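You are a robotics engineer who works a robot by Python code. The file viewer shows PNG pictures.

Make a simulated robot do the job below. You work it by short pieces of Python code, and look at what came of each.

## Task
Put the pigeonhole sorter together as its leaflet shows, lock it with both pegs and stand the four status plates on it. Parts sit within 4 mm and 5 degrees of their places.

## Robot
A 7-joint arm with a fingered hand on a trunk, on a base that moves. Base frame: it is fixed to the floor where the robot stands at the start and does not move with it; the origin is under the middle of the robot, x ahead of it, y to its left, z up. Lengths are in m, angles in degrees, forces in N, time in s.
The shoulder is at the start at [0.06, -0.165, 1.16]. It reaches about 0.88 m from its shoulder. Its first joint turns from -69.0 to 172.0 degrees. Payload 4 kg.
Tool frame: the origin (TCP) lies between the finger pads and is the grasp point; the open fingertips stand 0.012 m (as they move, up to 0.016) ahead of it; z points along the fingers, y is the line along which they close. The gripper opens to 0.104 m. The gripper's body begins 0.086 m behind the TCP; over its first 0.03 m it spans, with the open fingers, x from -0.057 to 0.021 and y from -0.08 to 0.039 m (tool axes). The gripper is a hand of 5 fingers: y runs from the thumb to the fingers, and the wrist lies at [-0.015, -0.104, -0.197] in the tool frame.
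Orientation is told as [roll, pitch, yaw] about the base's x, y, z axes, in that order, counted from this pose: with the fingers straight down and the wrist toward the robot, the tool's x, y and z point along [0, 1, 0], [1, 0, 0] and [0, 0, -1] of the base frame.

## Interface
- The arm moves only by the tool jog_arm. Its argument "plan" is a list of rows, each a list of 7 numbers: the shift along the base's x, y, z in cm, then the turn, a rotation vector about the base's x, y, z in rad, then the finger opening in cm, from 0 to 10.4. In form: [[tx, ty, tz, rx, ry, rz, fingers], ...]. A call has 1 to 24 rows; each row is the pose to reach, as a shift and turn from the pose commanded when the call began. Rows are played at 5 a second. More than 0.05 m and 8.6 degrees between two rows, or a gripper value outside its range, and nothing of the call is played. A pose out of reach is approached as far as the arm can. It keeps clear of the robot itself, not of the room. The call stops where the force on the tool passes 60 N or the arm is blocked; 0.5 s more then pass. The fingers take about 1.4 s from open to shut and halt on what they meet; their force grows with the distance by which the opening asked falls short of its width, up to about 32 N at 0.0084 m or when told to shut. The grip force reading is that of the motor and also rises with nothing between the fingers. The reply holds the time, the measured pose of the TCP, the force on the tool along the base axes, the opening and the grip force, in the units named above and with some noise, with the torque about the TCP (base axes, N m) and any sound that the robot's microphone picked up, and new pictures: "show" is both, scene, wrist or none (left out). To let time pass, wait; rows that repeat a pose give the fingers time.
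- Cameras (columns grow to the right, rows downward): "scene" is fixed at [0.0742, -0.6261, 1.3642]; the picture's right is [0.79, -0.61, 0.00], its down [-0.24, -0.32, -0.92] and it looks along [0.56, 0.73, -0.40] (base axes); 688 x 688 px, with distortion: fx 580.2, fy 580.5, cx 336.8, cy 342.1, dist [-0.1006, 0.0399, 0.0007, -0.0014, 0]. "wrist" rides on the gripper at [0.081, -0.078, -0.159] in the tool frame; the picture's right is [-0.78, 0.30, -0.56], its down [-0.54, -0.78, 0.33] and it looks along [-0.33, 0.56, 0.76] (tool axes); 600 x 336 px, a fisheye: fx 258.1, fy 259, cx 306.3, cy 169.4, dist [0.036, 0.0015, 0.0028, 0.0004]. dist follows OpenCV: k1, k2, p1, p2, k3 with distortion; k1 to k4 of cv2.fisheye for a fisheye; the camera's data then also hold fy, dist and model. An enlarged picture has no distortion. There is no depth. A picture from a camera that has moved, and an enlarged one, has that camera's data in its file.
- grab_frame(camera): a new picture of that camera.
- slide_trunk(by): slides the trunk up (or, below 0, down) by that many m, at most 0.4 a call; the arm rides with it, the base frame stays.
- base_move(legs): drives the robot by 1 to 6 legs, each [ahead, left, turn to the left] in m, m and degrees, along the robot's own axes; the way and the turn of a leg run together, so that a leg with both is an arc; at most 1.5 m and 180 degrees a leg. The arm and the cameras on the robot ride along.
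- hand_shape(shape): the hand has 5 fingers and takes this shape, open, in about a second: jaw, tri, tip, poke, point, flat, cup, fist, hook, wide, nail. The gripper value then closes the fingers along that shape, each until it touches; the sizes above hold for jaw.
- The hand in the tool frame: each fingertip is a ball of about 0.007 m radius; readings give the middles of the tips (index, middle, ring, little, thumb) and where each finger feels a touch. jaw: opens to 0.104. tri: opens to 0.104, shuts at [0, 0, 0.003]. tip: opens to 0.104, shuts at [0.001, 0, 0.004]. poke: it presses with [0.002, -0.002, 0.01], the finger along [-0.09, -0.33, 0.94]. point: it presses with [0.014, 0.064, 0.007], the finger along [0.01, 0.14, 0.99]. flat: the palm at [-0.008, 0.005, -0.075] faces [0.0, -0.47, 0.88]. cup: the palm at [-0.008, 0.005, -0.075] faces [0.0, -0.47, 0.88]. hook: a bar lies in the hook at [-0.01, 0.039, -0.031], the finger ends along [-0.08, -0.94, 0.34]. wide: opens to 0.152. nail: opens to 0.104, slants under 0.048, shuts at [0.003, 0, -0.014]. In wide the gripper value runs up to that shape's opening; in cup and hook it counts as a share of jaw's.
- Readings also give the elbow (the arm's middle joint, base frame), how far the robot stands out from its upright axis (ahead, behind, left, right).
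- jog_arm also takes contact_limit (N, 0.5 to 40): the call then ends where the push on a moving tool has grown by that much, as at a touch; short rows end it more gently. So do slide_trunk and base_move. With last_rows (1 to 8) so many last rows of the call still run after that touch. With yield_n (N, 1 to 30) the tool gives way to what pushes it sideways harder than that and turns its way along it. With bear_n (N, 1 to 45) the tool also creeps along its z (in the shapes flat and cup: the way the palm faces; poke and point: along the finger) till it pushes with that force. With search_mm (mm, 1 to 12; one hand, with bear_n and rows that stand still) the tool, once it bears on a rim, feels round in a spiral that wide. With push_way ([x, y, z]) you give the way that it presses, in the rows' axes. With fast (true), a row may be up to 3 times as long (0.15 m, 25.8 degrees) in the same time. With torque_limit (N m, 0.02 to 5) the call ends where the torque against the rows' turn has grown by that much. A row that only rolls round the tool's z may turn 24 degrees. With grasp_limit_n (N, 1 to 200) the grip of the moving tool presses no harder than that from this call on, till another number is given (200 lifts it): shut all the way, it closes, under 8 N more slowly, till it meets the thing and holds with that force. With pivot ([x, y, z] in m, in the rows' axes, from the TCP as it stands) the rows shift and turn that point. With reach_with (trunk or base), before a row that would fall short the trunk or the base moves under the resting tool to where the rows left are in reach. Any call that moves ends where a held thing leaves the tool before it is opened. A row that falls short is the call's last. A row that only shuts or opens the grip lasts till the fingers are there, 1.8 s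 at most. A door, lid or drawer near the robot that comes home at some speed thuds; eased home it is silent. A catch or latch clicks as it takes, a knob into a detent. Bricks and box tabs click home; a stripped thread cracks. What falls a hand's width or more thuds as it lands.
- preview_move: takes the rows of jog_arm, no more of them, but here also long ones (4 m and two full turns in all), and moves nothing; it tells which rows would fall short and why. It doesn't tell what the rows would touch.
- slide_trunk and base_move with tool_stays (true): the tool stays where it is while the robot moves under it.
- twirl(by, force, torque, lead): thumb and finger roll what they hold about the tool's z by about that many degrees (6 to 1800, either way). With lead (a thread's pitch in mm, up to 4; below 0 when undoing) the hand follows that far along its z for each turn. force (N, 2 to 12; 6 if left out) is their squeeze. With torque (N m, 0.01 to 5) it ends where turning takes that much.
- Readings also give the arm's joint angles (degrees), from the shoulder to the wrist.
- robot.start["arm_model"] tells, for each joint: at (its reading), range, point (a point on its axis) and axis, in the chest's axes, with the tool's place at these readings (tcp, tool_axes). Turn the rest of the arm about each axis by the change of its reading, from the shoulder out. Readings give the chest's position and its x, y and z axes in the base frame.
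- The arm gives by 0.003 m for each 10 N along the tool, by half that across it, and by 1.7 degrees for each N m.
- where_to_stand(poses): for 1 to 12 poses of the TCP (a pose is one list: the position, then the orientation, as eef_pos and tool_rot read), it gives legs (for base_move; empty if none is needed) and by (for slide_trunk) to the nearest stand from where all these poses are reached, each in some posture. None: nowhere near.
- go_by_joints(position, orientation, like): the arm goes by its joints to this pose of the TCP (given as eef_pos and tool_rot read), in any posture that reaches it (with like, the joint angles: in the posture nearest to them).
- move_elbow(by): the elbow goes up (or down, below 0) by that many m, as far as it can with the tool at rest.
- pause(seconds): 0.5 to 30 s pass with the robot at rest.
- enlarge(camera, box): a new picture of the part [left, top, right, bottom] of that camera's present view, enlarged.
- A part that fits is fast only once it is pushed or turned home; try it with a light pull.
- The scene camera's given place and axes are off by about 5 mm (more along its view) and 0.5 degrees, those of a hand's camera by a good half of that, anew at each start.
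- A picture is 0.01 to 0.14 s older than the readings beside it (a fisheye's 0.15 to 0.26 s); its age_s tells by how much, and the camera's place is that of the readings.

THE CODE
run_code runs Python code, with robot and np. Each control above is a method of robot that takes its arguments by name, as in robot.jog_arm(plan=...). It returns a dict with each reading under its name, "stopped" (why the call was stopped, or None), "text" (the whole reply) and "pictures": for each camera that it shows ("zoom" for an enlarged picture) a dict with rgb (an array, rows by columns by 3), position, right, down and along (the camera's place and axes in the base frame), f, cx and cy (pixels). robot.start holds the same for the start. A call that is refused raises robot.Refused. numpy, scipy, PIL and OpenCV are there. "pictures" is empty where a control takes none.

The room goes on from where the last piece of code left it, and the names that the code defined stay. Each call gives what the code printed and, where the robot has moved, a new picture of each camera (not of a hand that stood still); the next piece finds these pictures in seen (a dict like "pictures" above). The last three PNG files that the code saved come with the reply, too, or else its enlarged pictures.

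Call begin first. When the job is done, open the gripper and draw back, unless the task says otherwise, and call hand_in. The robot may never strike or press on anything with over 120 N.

Request:
begin()

```text
The code runs in /workdir/runs/start0.
t: 0.0
eef_pos: [0.2211, 0.2232, 1.2229]
tool_rot: [0.1, 0.2, 0.0]
wrist_force: [0.1, 0.5, 1.1]
moment: [0.0, 0.01, -0.03]
grip_width: 0.1035
grip_force: 0.1
shape: jaw
fingertips: [[0.007, 0.0577, 0.0033], [-0.0109, 0.0582, 0.0037], [-0.0276, 0.0587, 0.0006], [-0.0429, 0.0563, -0.0192], [-0.0001, -0.0593, 0.0016]]
joint angles: [140.4, -12.0, -68.5, 99.4, 106.6, -105.6, 116.2]
elbow: [0.2638, -0.0791, 1.4178]
trunk travel left (down, up): [-0.655, 0.255]
robot x, y, heading: [0.0019, -0.0009, -0.3]
stands out: [0.346, 0.24, 0.257, 0.24]
chest position: [0.0014, -0.0014, 1.16]
chest axes: [[1.0, 0.0, -0.0013], [0.0, 1.0, 0.0], [0.0013, 0.0, 1.0]]
at 0 s; pictures: scene, wrist
```

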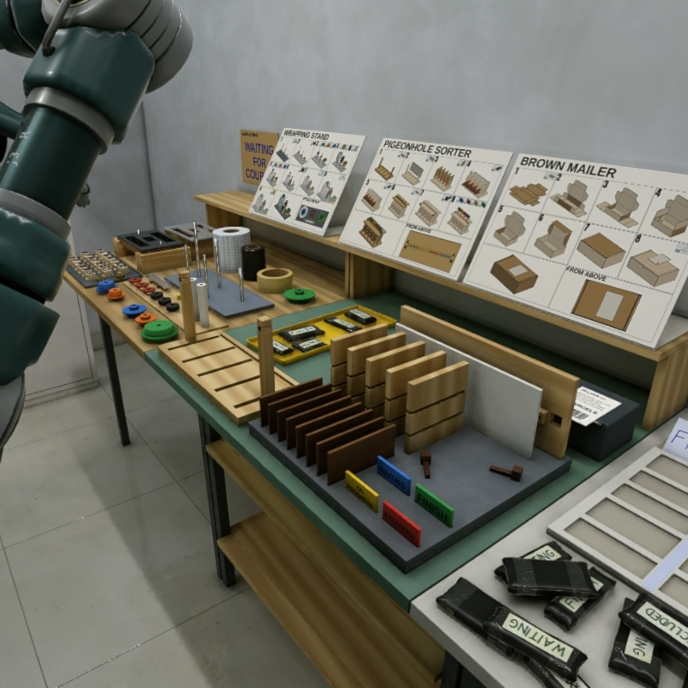

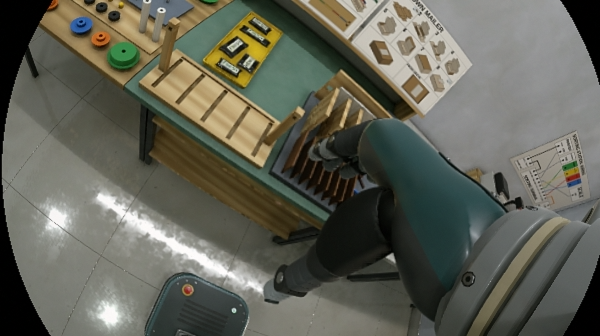

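```python
from PIL import Image
import cv2, os
print(os.getcwd())
print({k:v for k,v in robot.start.items() if k not in('pictures','text')})
for c,p in robot.start['pictures'].items(): print(c,{k:v for k,v in p.items() if k!='rgb'})
def zoom(cam,box,name):
    r=robot.enlarge(camera=cam,box=box); p=r['pictures']['zoom']; Image.fromarray(p['rgb']).save(name); return p
z1=zoom('scene',[335,130,515,290],'z1.png'); print({k:v for k,v in z1.items() if k!='rgb'}, z1['rgb'].shape)
z2=zoom('scene',[240,290,590,590],'z2.png')
z3=zoom('scene',[140,250,340,450],'z3.png')
```

```text
/workdir/runs/start0
{'stopped': None, 't': 0.0, 'eef_pos': [0.2211, 0.2232, 1.2229], 'tool_rot': [0.1, 0.2, 0.0], 'wrist_force': [0.1, 0.5, 1.1], 'moment': [0.0, 0.01, -0.03], 'grip_width': 0.1035, 'grip_force': 0.1, 'shape': 'jaw', 'fingertips': [[0.007, 0.0577, 0.0033], [-0.0109, 0.0582, 0.0037], [-0.0276, 0.0587, 0.0006], [-0.0429, 0.0563, -0.0192], [-0.0001, -0.0593, 0.0016]], 'joint angles': [140.4, -12.0, -68.5, 99.4, 106.6, -105.6, 116.2], 'elbow': [0.2638, -0.0791, 1.4178], 'trunk travel left (down, up)': [-0.655, 0.255], 'robot x, y, heading': [0.0019, -0.0009, -0.3], 'stands out': [0.346, 0.24, 0.257, 0.24], 'chest position': [0.0014, -0.0014, 1.16], 'chest axes': [[1.0, 0.0, -0.0013], [0.0, 1.0, 0.0], [0.0013, 0.0, 1.0]], 'arm_model': {'at': [140.43, -12.01, -68.47, 99.37, 106.55, -105.64, 116.17], 'range': [[-66.0, 170.0], [-23.0, 147.0], [-147.0, 147.0], [2.0, 144.0], [-164.0, 164.0], [-115.0, 115.0], [-172.0, 172.0]], 'point': [[0.0585, -0.095, 0.0], [0.0585, -0.165, 0.0], [0.1219, -0.1438, 0.077], [0.2618, -0.0761, 0.2583], [0.2214, 0.0194, 0.2694], [0.1121, 0.2074, 0.2607], [0.1453, 0.2075, 0.2168]], 'axis': [[0.0, -1.0, 0.0], [0.7717, 0.0, -0.636], [0.6221, 0.208, 0.7548], [-0.6693, -0.359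, 0.6505], [-0.5021, 0.8639, -0.0399], [0.7156, 0.441, 0.5417], [0.603, 0.0014, -0.7978]], 'slides': [False, False, False, False, False, False, False], 'tcp': [0.2168, 0.2227, 0.0636], 'tool_axes': [[-0.0008, 1.0, 0.0012], [1.0, 0.0008, 0.0015], [0.0015, 0.0012, -1.0]]}}
scene {'position': array([ 0.0742, -0.6261,  1.3642]), 'right': array([ 0.7935, -0.6086,  0.    ]), 'down': array([-0.2437, -0.3178, -0.9163]), 'along': array([ 0.5577,  0.7271, -0.4005]), 'f': 580.2, 'cx': 336.8, 'cy': 342.1, 'fy': 580.5, 'dist': array([-0.1006,  0.0399,  0.0007, -0.0014,  0.    ]), 'model': 'radial', 'age_s': 0.093}
wrist {'position': array([0.1419, 0.3023, 1.3842]), 'right': array([ 0.2972, -0.7768,  0.5552]), 'down': array([-0.7776, -0.5344, -0.3314]), 'along': array([ 0.554 , -0.3332, -0.7629]), 'f': 258.1, 'cx': 306.3, 'cy': 169.4, 'fy': 259.0, 'dist': array([0.036 , 0.0015, 0.0028, 0.0004]), 'model': 'fisheye', 'age_s': 0.184}
{'position': array([ 0.0742, -0.6261,  1.3642]), 'right': array([ 0.7935, -0.6086,  0.    ]), 'down': array([-0.2437, -0.3178, -0.9163]), 'along': array([ 0.5577,  0.7271, -0.4005]), 'f': 2163.9, 'cx': 6.7, 'cy': 846.0, 'age_s': 0.093} (688, 688, 3)
at 0 s; pictures: z1.png, z2.png, z3.png
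```

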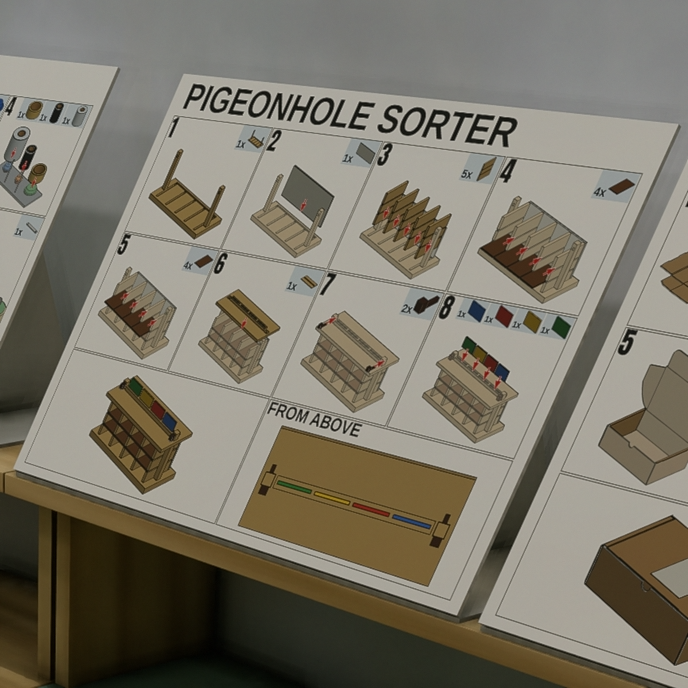

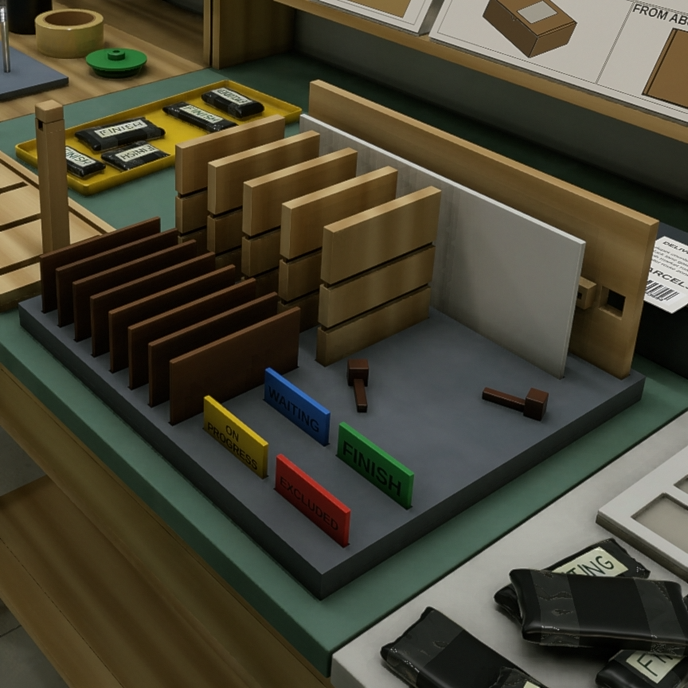

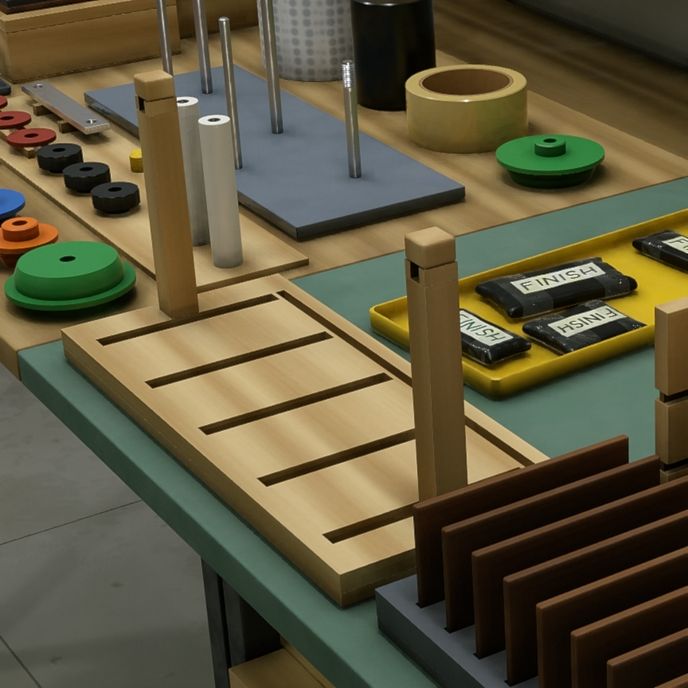

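```python
z1=zoom('scene',[360,150,440,230],'z1.png')
z2=zoom('scene',[425,155,505,235],'z2.png')
z3=zoom('scene',[395,215,475,295],'z3.png')
```

```text
at 0 s; pictures: z1.png, z2.png, z3.png
```

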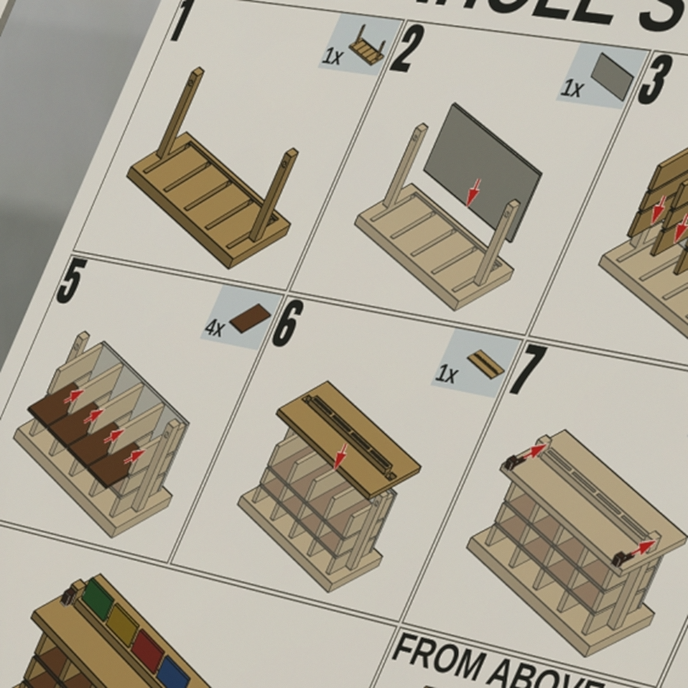

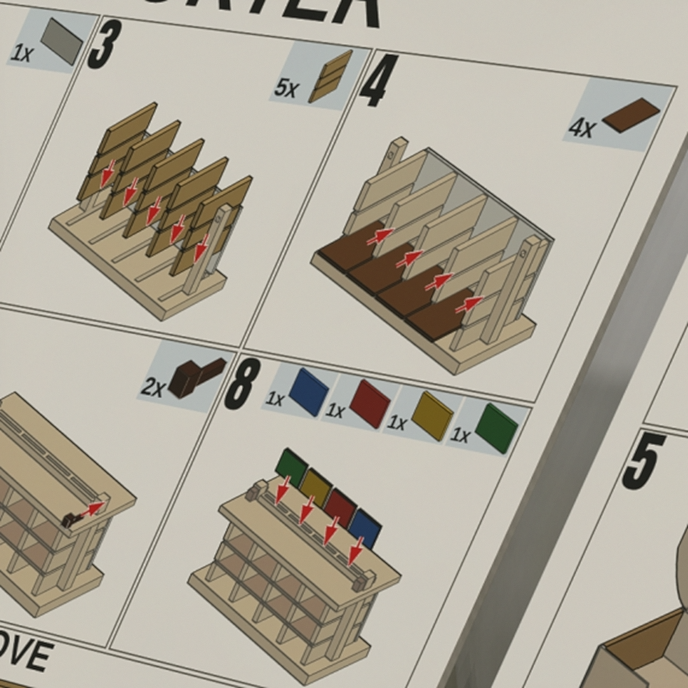

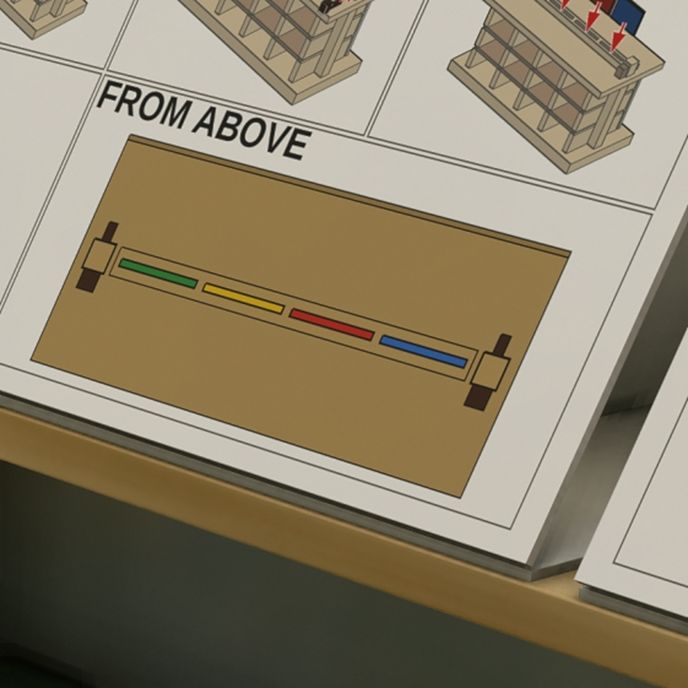

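```python
lib = r'''
import numpy as np, cv2, pickle
from PIL import Image, ImageDraw
from scipy.spatial.transform import Rotation as Rot
from scipy.optimize import least_squares
np.set_printoptions(precision=4,suppress=True,linewidth=150)
def camR(p):
    M=np.array([p['right'],p['down'],p['along']],float)
    U,S,Vt=np.linalg.svd(M); return U@Vt
def ray(p,u,v):
    fy=p.get('fy',p['f']); K=np.array([[p['f'],0,p['cx']],[0,fy,p['cy']],[0,0,1.]])
    m=p.get('model')
    if m=='fisheye':
        xd=np.array([(u-p['cx'])/p['f'],(v-p['cy'])/fy]); td=np.linalg.norm(xd); k=p['dist']; t=td
        for i in range(20): t=td/(1+k[0]*t**2+k[1]*t**4+k[2]*t**6+k[3]*t**8)
        d=np.r_[np.sin(t)*xd/max(td,1e-9),np.cos(t)]
    elif m=='radial':
        x=cv2.undistortPoints(np.array([[[u,v]]],float),K,np.array(p['dist']))[0,0]; d=np.r_[x,1]
    else: d=np.array([(u-p['cx'])/p['f'],(v-p['cy'])/fy,1])
    d=camR(p).T@d; return np.array(p['position'],float),d/np.linalg.norm(d)
def proj(p,P):
    P=np.atleast_2d(np.array(P,float)); c=(P-p['position'])@camR(p).T; fy=p.get('fy',p['f']); m=p.get('model')
    if m=='fisheye':
        r=np.hypot(c[:,0],c[:,1]); t=np.arctan2(r,c[:,2]); k=p['dist']; td=t*(1+k[0]*t**2+k[1]*t**4+k[2]*t**6+k[3]*t**8)
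        x=c[:,0]/r*td; y=c[:,1]/r*td
    else:
        x=c[:,0]/c[:,2]; y=c[:,1]/c[:,2]
        if m=='radial':
            k1,k2,p1,p2,k3=p['dist']; r2=x*x+y*y; s=1+k1*r2+k2*r2**2+k3*r2**3
            x,y=x*s+2*p1*x*y+p2*(r2+2*x*x), y*s+p1*(r2+2*y*y)+2*p2*x*y
    return np.c_[p['f']*x+p['cx'],fy*y+p['cy']]
def hit(p,u,v,val,ax=2):
    o,d=ray(p,u,v); return o+d*(val-o[ax])/d[ax]
def tri(*obs):
    A=np.zeros((3,3)); b=np.zeros(3); rs=[ray(*o) for o in obs]
    for o,d in rs:
        M=np.eye(3)-np.outer(d,d); A+=M; b+=M@o
    P=np.linalg.solve(A,b)
    return P,[round(1000*np.linalg.norm(np.cross(P-o,d)),1) for o,d in rs]
R0=np.array([[0,1,0],[1,0,0],[0,0,-1.]]).T
def rpy2R(r): return Rot.from_euler('xyz',r,degrees=True).as_matrix()@R0
def R2rpy(R): return Rot.from_matrix(R@R0.T).as_euler('xyz',degrees=True)
'''
open('lib.py','w').write(lib); exec(lib)
S0=robot.start['pictures']['scene']; W0=robot.start['pictures']['wrist']
w1=zoom('wrist',[125,10,315,200],'z1.png')
w2=zoom('wrist',[255,60,415,220],'z2.png')
s3=zoom('scene',[140,250,340,450],'z3.png')
print({k:v for k,v in w1.items() if k!='rgb'}, w1['rgb'].shape)
```

```text
{'position': array([0.1419, 0.3023, 1.3842]), 'right': array([ 0.2972, -0.7768,  0.5552]), 'down': array([-0.7776, -0.5344, -0.3314]), 'along': array([ 0.554 , -0.3332, -0.7629]), 'f': 602.6, 'cx': 576.7, 'cy': 510.4, 'age_s': 0.184} (600, 600, 3)
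at 0 s; pictures: z1.png, z2.png, z3.png
```

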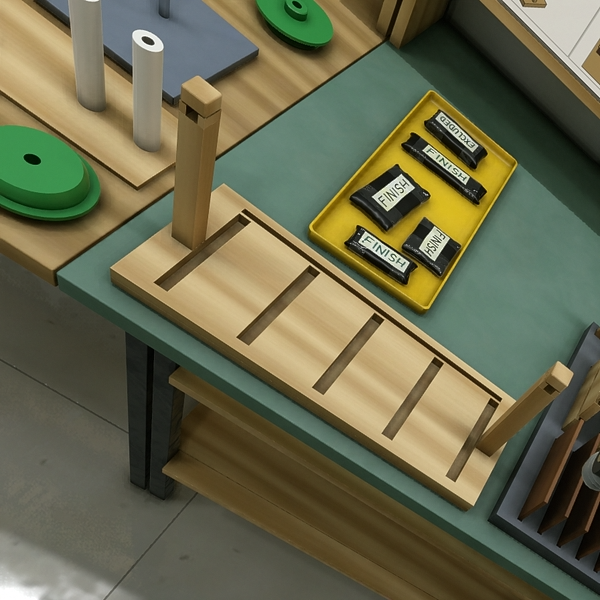

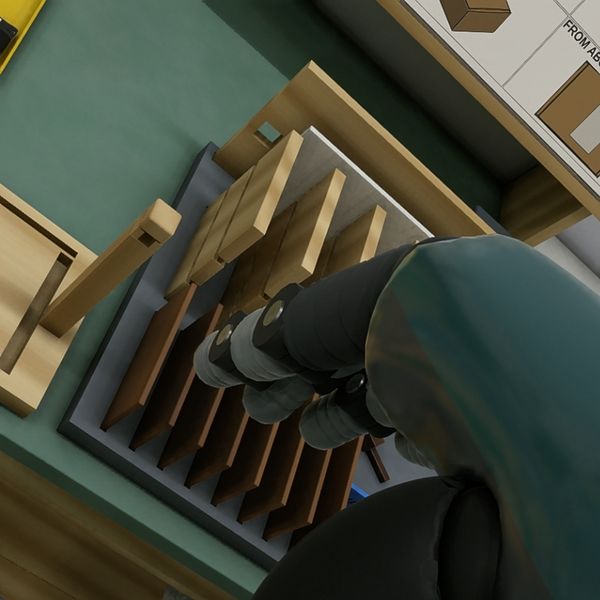

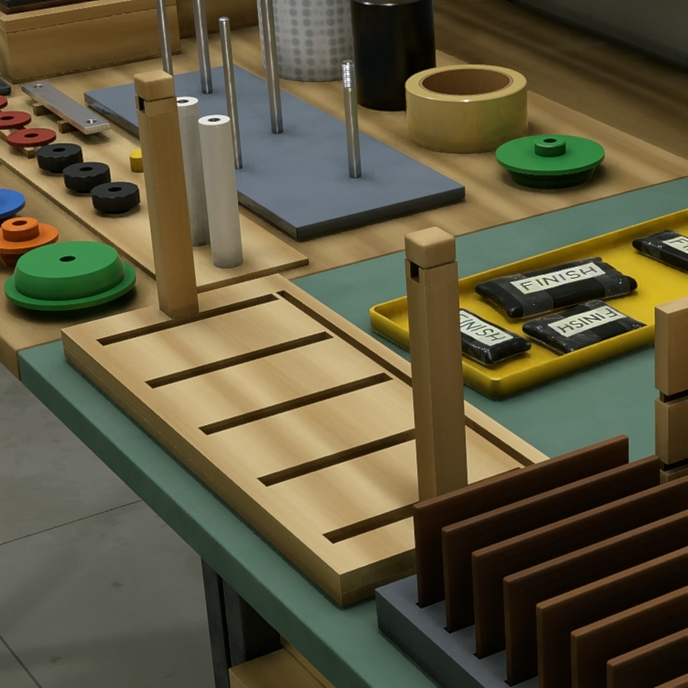

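```python
for n,a,b in [('FL',(111,268),(62,330)),('FR',(473,503),(340,574)),('BL',(224,183),(270,272)),('postL',(201,93),(153,79)),('postR',(560,374),(430,238)),('g1f',(160,286),(100,342)),('g5f',(451,479),(327,539)),('tableFL',(56,272),(19,350))]:
    print(n,tri((w1,*a),(s3,*b)))
```

```text
FL (array([0.4698, 0.5497, 0.8412]), [np.float64(1.0), np.float64(1.0)])
FR (array([0.4716, 0.1781, 0.8346]), [np.float64(0.0), np.float64(0.0)])
BL (array([0.6183, 0.5465, 0.8462]), [np.float64(0.6), np.float64(0.6)])
postL (array([0.5414, 0.5305, 1.0008]), [np.float64(2.7), np.float64(2.7)])
postR (array([0.5441, 0.1963, 0.9958]), [np.float64(2.5), np.float64(2.5)])
g1f (array([0.4818, 0.5162, 0.8412]), [np.float64(1.1), np.float64(1.1)])
g5f (array([0.4814, 0.211 , 0.8363]), [np.float64(0.6), np.float64(0.6)])
tableFL (array([0.4498, 0.5809, 0.8209]), [np.float64(1.3), np.float64(1.3)])
at 0 s; pictures: none, as the robot has not moved
```

```python
import time
sa=zoom('scene',[320,320,480,480],'z1.png')
sb=zoom('scene',[470,350,600,480],'z2.png')
sc=zoom('scene',[245,365,405,525],'z3.png')
for n,uv in [('rack FR',(404,562)),('rack BR',(570,459)),('rack FL',(248,422))]: print(n,hit(S0,*uv,0.838))
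```

```text
rack FR [ 0.4639 -0.2534  0.838 ]
rack BR [ 0.8191 -0.2579  0.838 ]
rack FL [0.4757 0.1493 0.838 ]
at 0 s; pictures: z1.png, z2.png, z3.png
```

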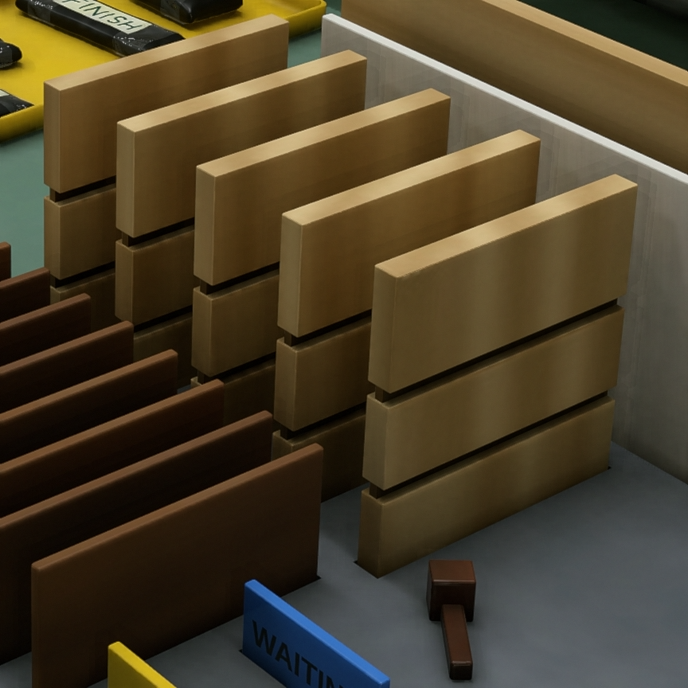

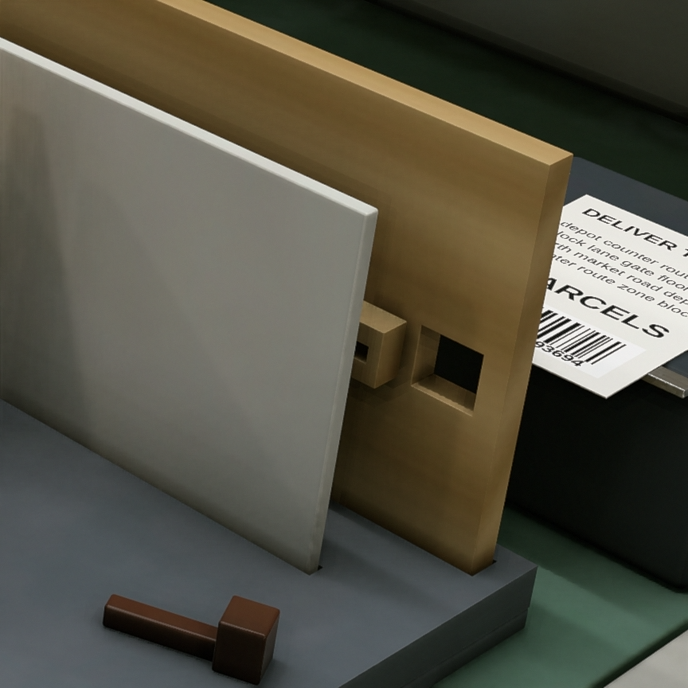

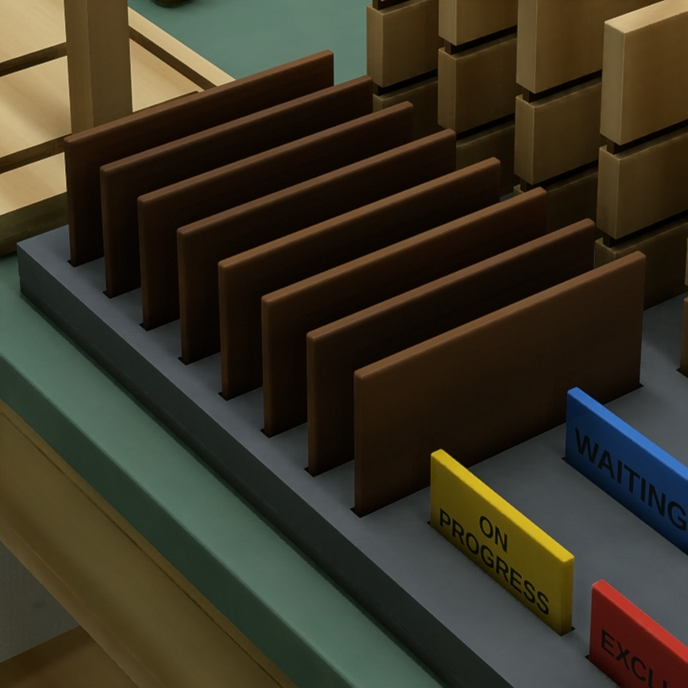

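```python
lib2 = r'''
AM=robot.start['arm_model']
Q0=np.array(AM['at']); QR=np.array(AM['range']); JP=np.array(AM['point']); JA=np.array(AM['axis']); JA=JA/np.linalg.norm(JA,axis=1)[:,None]
_U,_S,_V=np.linalg.svd(np.array(AM['tool_axes']).T); TR0=_U@_V; TP0=np.array(AM['tcp'])
def fk(q,full=False):
    R=np.eye(3); t=np.zeros(3); pts=[]
    for i in range(7):
        pts.append(R@JP[i]+t)
        Ri=Rot.from_rotvec(JA[i]*np.radians(q[i]-Q0[i])).as_matrix()
        t=R@(JP[i]-Ri@JP[i])+t; R=R@Ri
    if full: return R@TP0+t,R@TR0,np.array(pts)
    return R@TP0+t,R@TR0
def ik(P,R,chest,q0,w=0.002,margin=2):
    def f(q):
        p,r=fk(q); return np.r_[(p+chest-P)*10,Rot.from_matrix(r@R.T).as_rotvec(),w*np.radians(q-q0)]
    s=least_squares(f,np.clip(q0,QR[:,0]+margin+.1,QR[:,1]-margin-.1),bounds=(QR[:,0]+margin,QR[:,1]-margin))
    return s.x,np.linalg.norm(s.fun[:6])
class St: pass
def upd(r):
    st.r=r
    if 'eef_pos' in r:
        st.P=np.array(r['eef_pos']); st.R=rpy2R(r['tool_rot']); st.q=np.array(r['joint angles']); st.chest=np.array(r['chest position'])
    return r
def brief(r):
    print('t',r.get('t'),'P',r.get('eef_pos'),'rpy',r.get('tool_rot'),'F',r.get('wrist_force'),'M',r.get('moment'),'w',r.get('grip_width'),'gf',r.get('grip_force'),'q',r.get('joint angles'),'STOP:' if r.get('stopped') else '',r.get('stopped') or '', r.get('sound',''))
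def rows_to(P,R,g,P0,R0_,step=0.03,astep=7.0,n=None,Pref=None,Rref=None):
    Pref=P0 if Pref is None else Pref; Rref=R0_ if Rref is None else Rref
    d=np.array(P)-P0; rv=Rot.from_matrix(R@R0_.T).as_rotvec()
    if n is None: n=int(max(1,np.ceil(np.linalg.norm(d)/step-1e-6),np.ceil(np.degrees(np.linalg.norm(rv))/astep-1e-6)))
    out=[]
    for i in range(1,n+1):
        s=i/n; Ri=Rot.from_rotvec(rv*s).as_matrix()@R0_
        out.append([*((P0+d*s-Pref)*100),*Rot.from_matrix(Ri@Rref.T).as_rotvec(),g*100])
    return [[float(x) for x in r] for r in out]
'''
open('lib2.py','w').write(lib2); exec(lib2)
st=St(); upd(robot.start)
print(fk(Q0,True))
r=robot.where_to_stand(poses=[[0.78,-0.06,0.96,0,0,0],[0.61,0.365,0.96,0,0,0]]); print(r['text'])
r=robot.where_to_stand(poses=[[0.68,-0.06,0.96,0,0,90],[0.68,0.12,0.96,0,0,90],[0.54,0.21,0.96,0,0,90],[0.54,0.52,0.96,0,0,90]]); print(r['text'])
r=robot.where_to_stand(poses=[[0.68,-0.06,0.96,0,0,-90],[0.68,0.12,0.96,0,0,-90],[0.54,0.21,0.96,0,0,-90],[0.54,0.52,0.96,0,0,-90]]); print(r['text'])
```

```text
(array([0.2168, 0.2227, 0.0636]), array([[-0.0008,  1.    ,  0.0015],
       [ 1.    ,  0.0008,  0.0012],
       [ 0.0012,  0.0015, -1.    ]]), array([[ 0.0585, -0.095 ,  0.    ],
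       [ 0.0585, -0.165 ,  0.    ],
       [ 0.1219, -0.1438,  0.077 ],
       [ 0.2618, -0.0761,  0.2583],
       [ 0.2214,  0.0194,  0.2694],
       [ 0.1121,  0.2074,  0.2607],
       [ 0.1453,  0.2075,  0.2168]]))
legs: [[0.15, 0.075, 0.0]]
by: 0.0
legs: [[0.225, 0.15, 0.0]]
by: 0.0
legs: [[0.15, 0.375, 0.0]]
by: 0.0
at 0 s; pictures: scene, wrist
```

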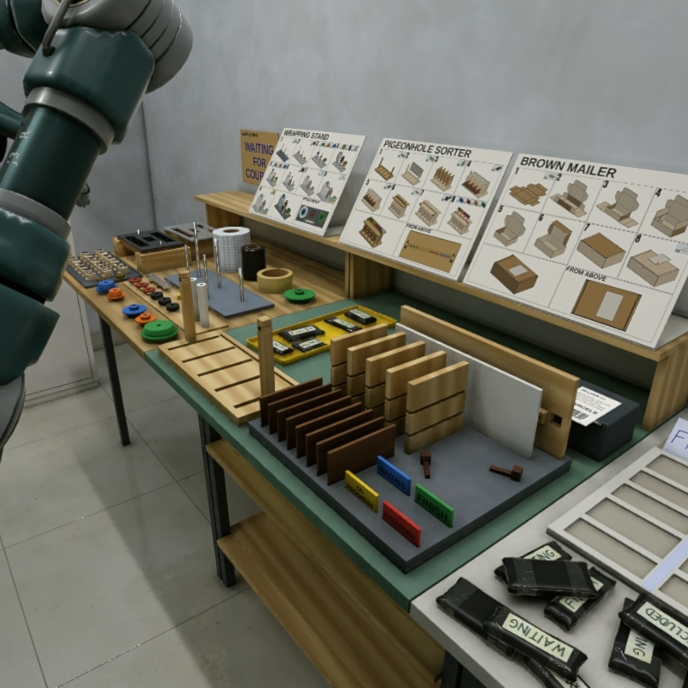

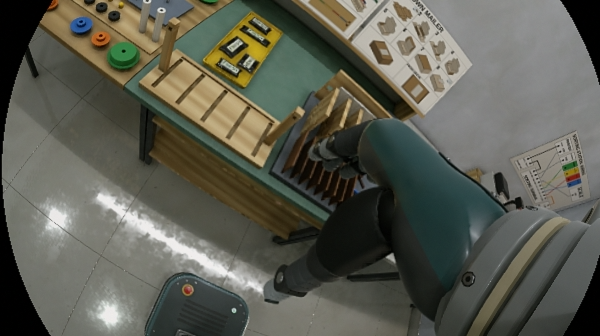

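```python
r=upd(robot.base_move(legs=[[0.12,0.22,0.0]])); print(r['text'])
for uv in [(657,352),(345,247),(197,196)]: print(hit(S0,*uv,1.0))
```

```text
t: 2.3
eef_pos: [0.3389, 0.443, 1.2222]
tool_rot: [0.1, 0.2, 0.3]
wrist_force: [-0.4, -0.2, -0.1]
moment: [0.01, -0.03, -0.01]
grip_width: 0.1035
grip_force: 0.0
shape: jaw
fingertips: [[0.007, 0.0577, 0.0033], [-0.0109, 0.0582, 0.0037], [-0.0276, 0.0587, 0.0006], [-0.0429, 0.0563, -0.0192], [-0.0001, -0.0593, 0.0016]]
joint angles: [140.4, -12.0, -68.5, 99.4, 106.6, -105.6, 116.2]
elbow: [0.3828, 0.1417, 1.4203]
trunk travel left (down, up): [-0.655, 0.255]
robot x, y, heading: [0.1208, 0.2198, 0.2]
stands out: [0.347, 0.24, 0.258, 0.24]
chest position: [0.1208, 0.2197, 1.1604]
chest axes: [[1.0, 0.0038, -0.0016], [-0.0038, 1.0, -0.0003], [0.0016, 0.0003, 1.0]]
[ 0.9535 -0.2981  1.    ]
[0.9617 0.497  1.    ]
[1.0037 1.4582 1.    ]
at 2 s; pictures: scene, wrist
```

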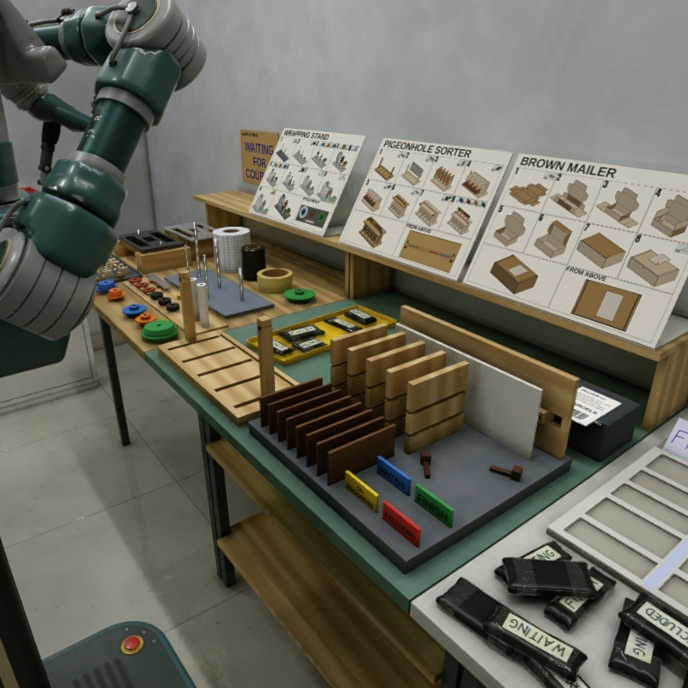

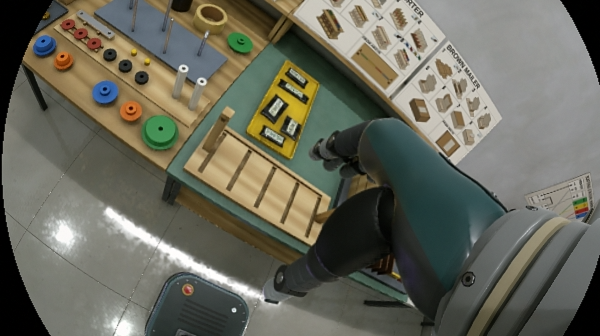

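```python
A=[]
for i in range(10):
    r=robot.grab_frame(camera='wrist'); 
    if i==0: print(r['text'], r.keys())
    A.append([*r['pictures']['wrist']['position'],*r['pictures']['wrist']['along']])
print(np.std(A,0))
A=[]
for i in range(8):
    r=robot.pause(seconds=0.5); A.append(r['eef_pos']+r['tool_rot']+r['wrist_force']+r['moment'])
print(r['text']); print(np.mean(A,0),np.std(A,0))
upd(r)
rows=rows_to([0.52,0.30,1.10],R0,0.104,st.P,st.R)
print(robot.preview_move(plan=rows)['text'])
```

```text
taken dict_keys(['stopped', 'text', 'taken', 'pictures'])
[0. 0. 0. 0. 0. 0.]
t: 6.4
eef_pos: [0.3385, 0.4428, 1.2225]
tool_rot: [0.1, 0.1, 0.3]
wrist_force: [0.8, -0.5, 1.6]
mean force: [-0.4, 0.52, -0.08]
moment: [0.01, 0.0, 0.01]
grip_width: 0.1035
grip_force: 0.0
shape: jaw
fingertips: [[0.007, 0.0577, 0.0033], [-0.0109, 0.0582, 0.0037], [-0.0276, 0.0587, 0.0006], [-0.0429, 0.0563, -0.0192], [-0.0001, -0.0593, 0.0016]]
joint angles: [140.4, -12.0, -68.5, 99.4, 106.6, -105.6, 116.2]
elbow: [0.3834, 0.1416, 1.4177]
trunk travel left (down, up): [-0.655, 0.255]
robot x, y, heading: [0.121, 0.2202, 0.2]
stands out: [0.346, 0.24, 0.257, 0.24]
chest position: [0.1207, 0.2197, 1.1604]
chest axes: [[1.0, 0.0037, -0.0013], [-0.0037, 1.0, 0.0], [0.0013, 0.0, 1.0]]
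[ 0.3385  0.4428  1.2225  0.1     0.1     0.3    -0.025  -0.025   0.1375 -0.005  -0.0037 -0.0037] [0.     0.     0.     0.     0.     0.     0.7067 0.5673 0.6183 0.0194 0.0122 0.0212]
every row is in reach
fingertips at the last pose, as now bent (base frame): [[0.577, 0.306, 1.097], [0.578, 0.289, 1.096], [0.578, 0.272, 1.101], [0.576, 0.257, 1.12], [0.46, 0.3, 1.099]]
at 6 s; pictures: scene, wrist
```

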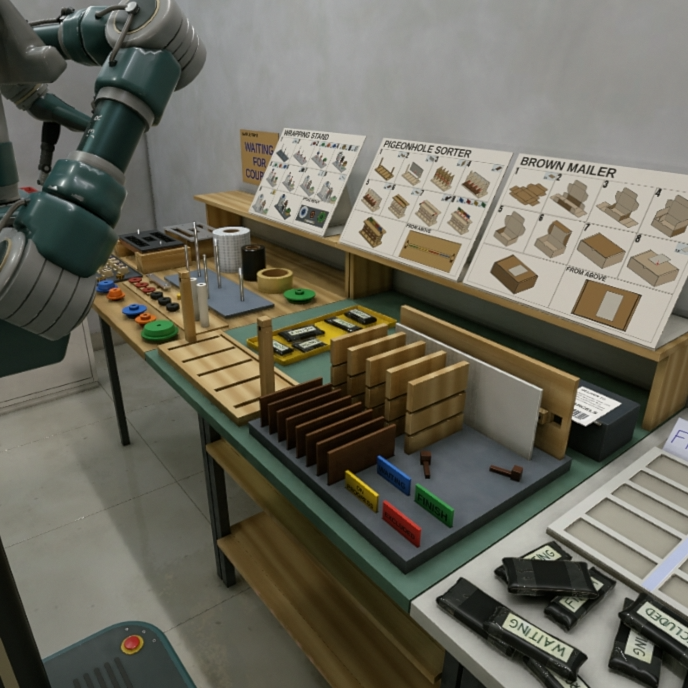

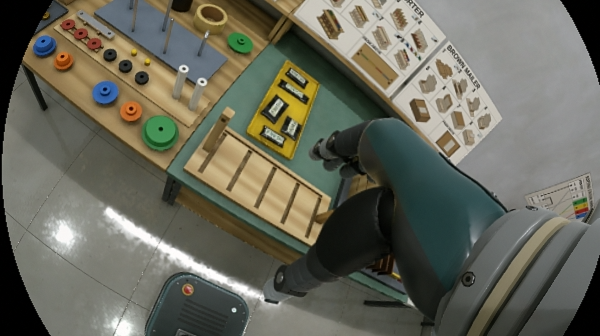

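```python
lib3 = r'''
st.g=0.104
st.log=[]
def jog(rows,**kw):
    r=upd(robot.jog_arm(plan=rows,**kw)); st.log.append(r['text']); return r
def go(P=None,R=None,g=None,step=0.03,astep=7.0,hold=1,quiet=False,n=None,**kw):
    """straight move to an absolute pose (from the measured pose)"""
    P=st.P.copy() if P is None else np.array(P,float)
    if R is None: R=st.R
    elif np.shape(R)==(3,): R=rpy2R(R)
    if g is not None: st.g=g
    while True:
        rows=rows_to(P,R,st.g,st.P,st.R,step,astep,n=n)
        last=len(rows)+hold<=24
        r=jog(rows+[rows[-1]]*hold if last else rows[:20],**kw)
        if last or r['stopped']: break
        n=None
    e=(P-st.P)*1000; ea=np.degrees(Rot.from_matrix(R@st.R.T).as_rotvec())
    if not quiet or r['stopped']: brief(r); print('   err mm',e.round(1),'deg',ea.round(2))
    extra=[l for l in r['text'].split('\n') if l.split(':')[0] not in KNOWN]
    if extra: print('   ',extra)
    return r
KNOWN=['t','eef_pos','tool_rot','wrist_force','mean force','moment','grip_width','grip_force','shape','fingertips','joint angles','elbow','trunk travel left (down, up)','robot x, y, heading','stands out','chest position','chest axes']
def zoom(cam,box,name=None):
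    r=robot.enlarge(camera=cam,box=[int(round(b)) for b in box]); p=r['pictures']['zoom']
    if name: Image.fromarray(p['rgb']).save(name)
    p['tcp']=st.P.copy(); p['R']=st.R.copy(); p['cam']=cam
    return p
def grab(cam):
    p=robot.grab_frame(camera=cam)['pictures'][cam]; p['tcp']=st.P.copy(); p['R']=st.R.copy(); p['cam']=cam; return p
def zoomat(cam,P,size,name=None):
    p=grab(cam); u,v=proj(p,P)[0]; H,W=p['rgb'].shape[:2]; h=size/2
    u=np.clip(u,h,W-h); v=np.clip(v,h,H-h)
    l,t=int(round(u-h)),int(round(v-h))
    return zoom(cam,[l,t,l+size,t+size],name)
'''
open('lib3.py','w').write(lib3); exec(lib3)
r=go([0.52,0.30,1.10],[0,0,0])
r=go([0.52,0.30,1.10],[0,0,0])
```

```text
t 9.5 P [0.5188, 0.3018, 1.1013] rpy [-0.1, -0.1, -0.3] F [-0.2, -0.5, 0.2] M [0.0, 0.04, 0.02] w 0.1037 gf 0.0 q [131.3, 16.7, -99.2, 121.7, 89.3, -81.5, 105.0]   
   err mm [ 1.2 -1.8 -1.3] deg [0.1 0.1 0.3]
    ["joints allow a turn about the tool's z of: [120.0, -250.0]"]
t 10.1 P [0.5206, 0.2987, 1.0993] rpy [0.0, 0.1, 0.3] F [0.1, 0.0, 0.9] M [-0.03, 0.0, -0.01] w 0.1037 gf 0.1 q [130.9, 17.2, -99.4, 121.9, 88.8, -81.1, 104.4]   
   err mm [-0.6  1.3  0.7] deg [ 0.  -0.1 -0.3]
    ["joints allow a turn about the tool's z of: [120.0, -250.0]"]
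at 10 s; pictures: scene, wrist
```

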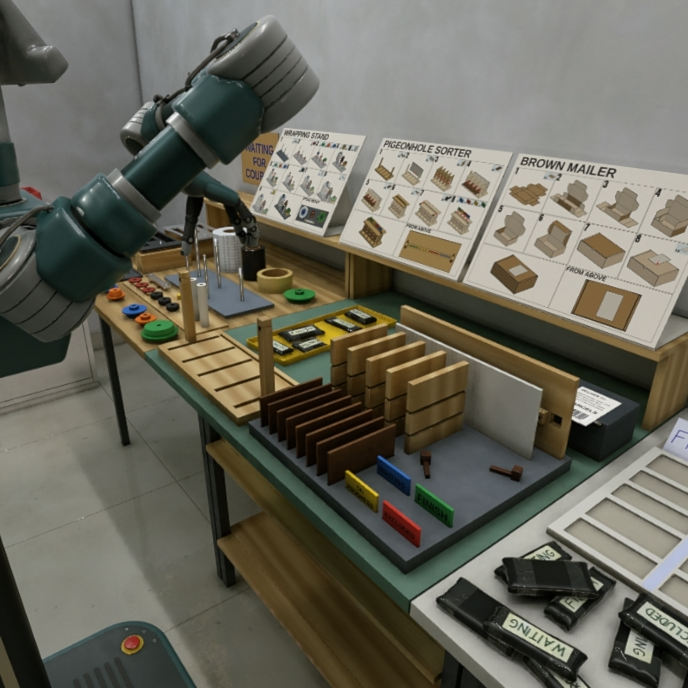

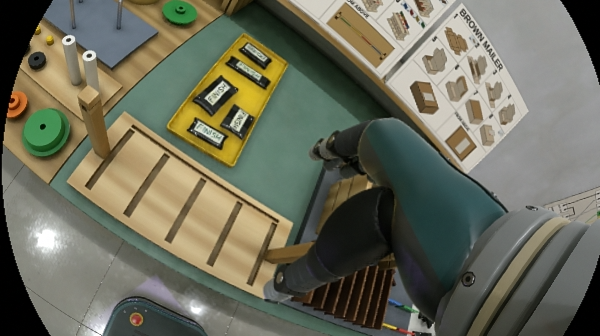

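```python
def show(r): print(r['t'],r['eef_pos'],r['tool_rot'],r['joint angles'],r['chest position'])
for i in range(3): show(upd(robot.pause(seconds=0.5)))
for d in [(0,0,0),(0,0,0),(0,.1,0),(0,.1,0),(0,.1,0),(0,-.1,0),(0,-.1,0),(0,-.1,0),(0,3,0),(0,0,0),(0,-3,0),(0,0,0),(3,0,0),(0,0,0),(-3,0,0),(0,0,0)]:
    r=jog([[*d,0,0,0,10.4]]*2); print(d,end=' '); show(r)
```

```text
10.6 [0.5206, 0.2987, 1.0995] [0.0, 0.1, 0.3] [130.9, 17.2, -99.4, 121.9, 88.8, -81.1, 104.4] [0.1212, 0.2172, 1.1613]
11.1 [0.5206, 0.2987, 1.0995] [0.0, 0.1, 0.3] [130.9, 17.2, -99.4, 121.9, 88.8, -81.1, 104.4] [0.1212, 0.2172, 1.1613]
11.6 [0.5206, 0.2987, 1.0995] [0.0, 0.1, 0.3] [130.9, 17.2, -99.4, 121.9, 88.8, -81.1, 104.4] [0.1212, 0.2172, 1.1613]
(0, 0, 0) 12.1 [0.5206, 0.2987, 1.0995] [0.0, 0.1, 0.3] [130.9, 17.2, -99.4, 121.9, 88.8, -81.1, 104.4] [0.1212, 0.2172, 1.1613]
(0, 0, 0) 12.6 [0.5206, 0.2987, 1.0995] [0.0, 0.1, 0.3] [130.9, 17.2, -99.4, 121.9, 88.8, -81.1, 104.4] [0.1212, 0.2172, 1.1613]
(0, 0.1, 0) 13.4 [0.5192, 0.2998, 1.0993] [0.0, 0.1, 0.3] [130.9, 17.0, -99.4, 121.9, 88.8, -81.1, 104.6] [0.1212, 0.2173, 1.1613]
(0, 0.1, 0) 13.9 [0.5192, 0.2998, 1.0994] [0.0, 0.1, 0.3] [130.9, 17.0, -99.3, 121.9, 88.8, -81.1, 104.6] [0.1212, 0.2173, 1.1613]
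(0, 0.1, 0) 14.4 [0.5203, 0.3022, 1.0979] [0.0, 0.1, 0.3] [130.8, 16.7, -99.3, 121.7, 88.8, -81.1, 104.7] [0.1213, 0.2173, 1.1613]
(0, -0.1, 0) 14.9 [0.5206, 0.3017, 1.0978] [0.0, 0.1, 0.3] [130.8, 16.8, -99.3, 121.8, 88.7, -81.1, 104.7] [0.1212, 0.2173, 1.1613]
(0, -0.1, 0) 15.4 [0.5203, 0.2996, 1.1002] [0.0, 0.1, 0.3] [130.8, 17.1, -99.4, 122.0, 88.7, -81.1, 104.7] [0.1212, 0.2171, 1.1613]
(0, -0.1, 0) 16.2 [0.5212, 0.2983, 1.1006] [0.0, 0.1, 0.3] [131.6, 17.2, -100.0, 121.9, 89.2, -80.4, 104.3] [0.1215, 0.2194, 1.1603]
(0, 3, 0) 17.1 [0.5218, 0.3272, 1.1] [0.0, 0.1, 0.3] [130.9, 12.2, -99.1, 117.8, 89.5, -81.0, 105.3] [0.1215, 0.2191, 1.1603]
(0, 0, 0) 17.6 [0.5213, 0.3267, 1.0996] [0.0, 0.1, 0.3] [130.9, 12.2, -99.1, 117.8, 89.5, -80.9, 105.3] [0.1215, 0.2196, 1.1603]
(0, -3, 0) 18.6 [0.5196, 0.3, 1.0987] [0.0, 0.1, 0.3] [130.9, 17.1, -99.5, 122.0, 88.7, -81.0, 104.6] [0.1215, 0.2195, 1.1603]
(0, 0, 0) 19.1 [0.5196, 0.3, 1.0988] [0.0, 0.1, 0.3] [130.9, 17.0, -99.4, 121.9, 88.8, -81.0, 104.6] [0.1215, 0.2194, 1.1603]
(3, 0, 0) 20.0 [0.5503, 0.2986, 1.098] [0.0, 0.1, 0.3] [129.8, 17.5, -101.6, 117.7, 87.3, -79.2, 100.1] [0.1213, 0.2194, 1.1599]
(0, 0, 0) 20.4 [0.5507, 0.2985, 1.0977] [0.0, 0.1, 0.3] [129.8, 17.5, -101.7, 117.7, 87.2, -79.2, 100.1] [0.1217, 0.2193, 1.1598]
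(-3, 0, 0) 21.3 [0.5206, 0.2995, 1.0967] [0.0, 0.1, 0.3] [131.0, 17.0, -99.7, 121.9, 88.7, -80.7, 104.5] [0.1219, 0.2193, 1.1598]
(0, 0, 0) 21.7 [0.5202, 0.2996, 1.0971] [0.0, 0.1, 0.3] [131.0, 17.0, -99.7, 121.9, 88.7, -80.8, 104.5] [0.1215, 0.2193, 1.1599]
at 22 s; pictures: scene, wrist
```

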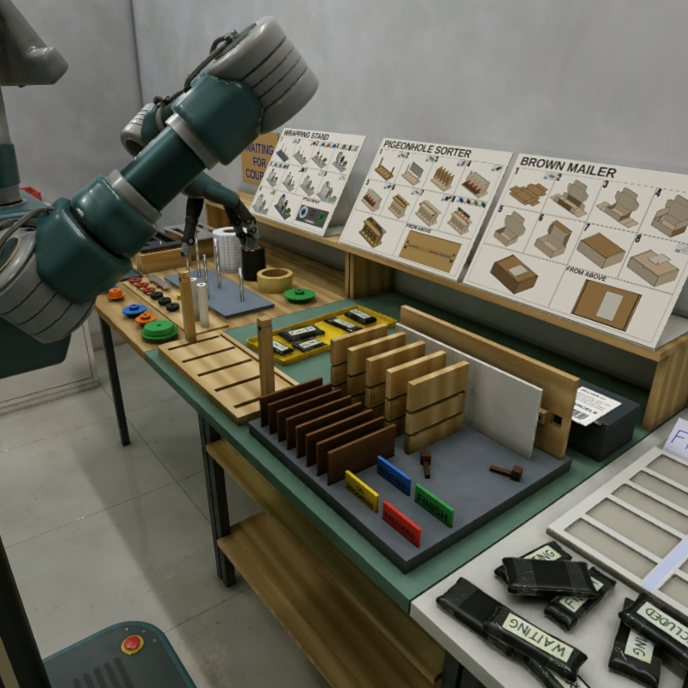

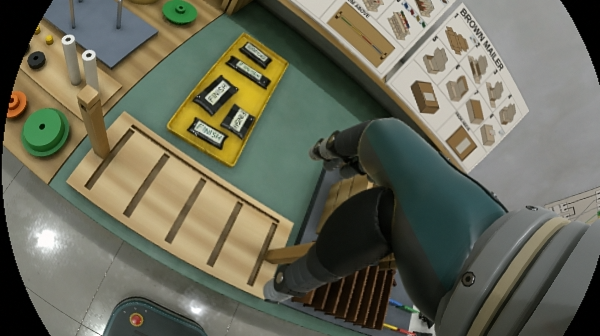

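```python
box=[170,165,285,280]
def gray(p): return cv2.cvtColor(p['rgb'],cv2.COLOR_RGB2GRAY).astype(np.float32)
pz=zoom('scene',box,'z1.png')
def track(a,b,u,v,h=30,s=25):
    T=gray(a)[v-h:v+h,u-h:u+h]; I=gray(b)[v-h-s:v+h+s,u-h-s:u+h+s]
    M=cv2.matchTemplate(I,T,cv2.TM_CCOEFF_NORMED); _,mx,_,(x,y)=cv2.minMaxLoc(M)
    dx=dy=0
    if 0<x<2*s and 0<y<2*s:
        dx=0.5*(M[y,x-1]-M[y,x+1])/(M[y,x-1]-2*M[y,x]+M[y,x+1]); dy=0.5*(M[y-1,x]-M[y+1,x])/(M[y-1,x]-2*M[y,x]+M[y+1,x])
    return np.array([x+dx-s,y+dy-s]),mx
seq=[]
cum=np.zeros(3)
for d in [(0,0,0),(0,.1,0),(0,.1,0),(0,.1,0),(0,-.1,0),(0,-.1,0),(0,-.1,0),(0,0,.1),(0,0,.1),(0,0,.1),(0,0,-.1),(0,0,-.1),(0,0,-.1),(.1,0,0),(.1,0,0),(.1,0,0),(-.1,0,0),(-.1,0,0),(-.1,0,0)]:
    r=jog([[*d,0,0,0,10.4]]*2); r=upd(robot.pause(seconds=0.5)); cum+=np.array(d)/100
    seq.append((cum.copy(),r,zoom('scene',box)))
print(proj(pz,st.P+st.R@[0,-0.06,0]),proj(pz,st.P+st.R@[0,0.06,0]))
```

```text
[[115.8345 554.8544]] [[474.6884 492.9183]]
at 41 s; pictures: scene, wrist, z1.png
```

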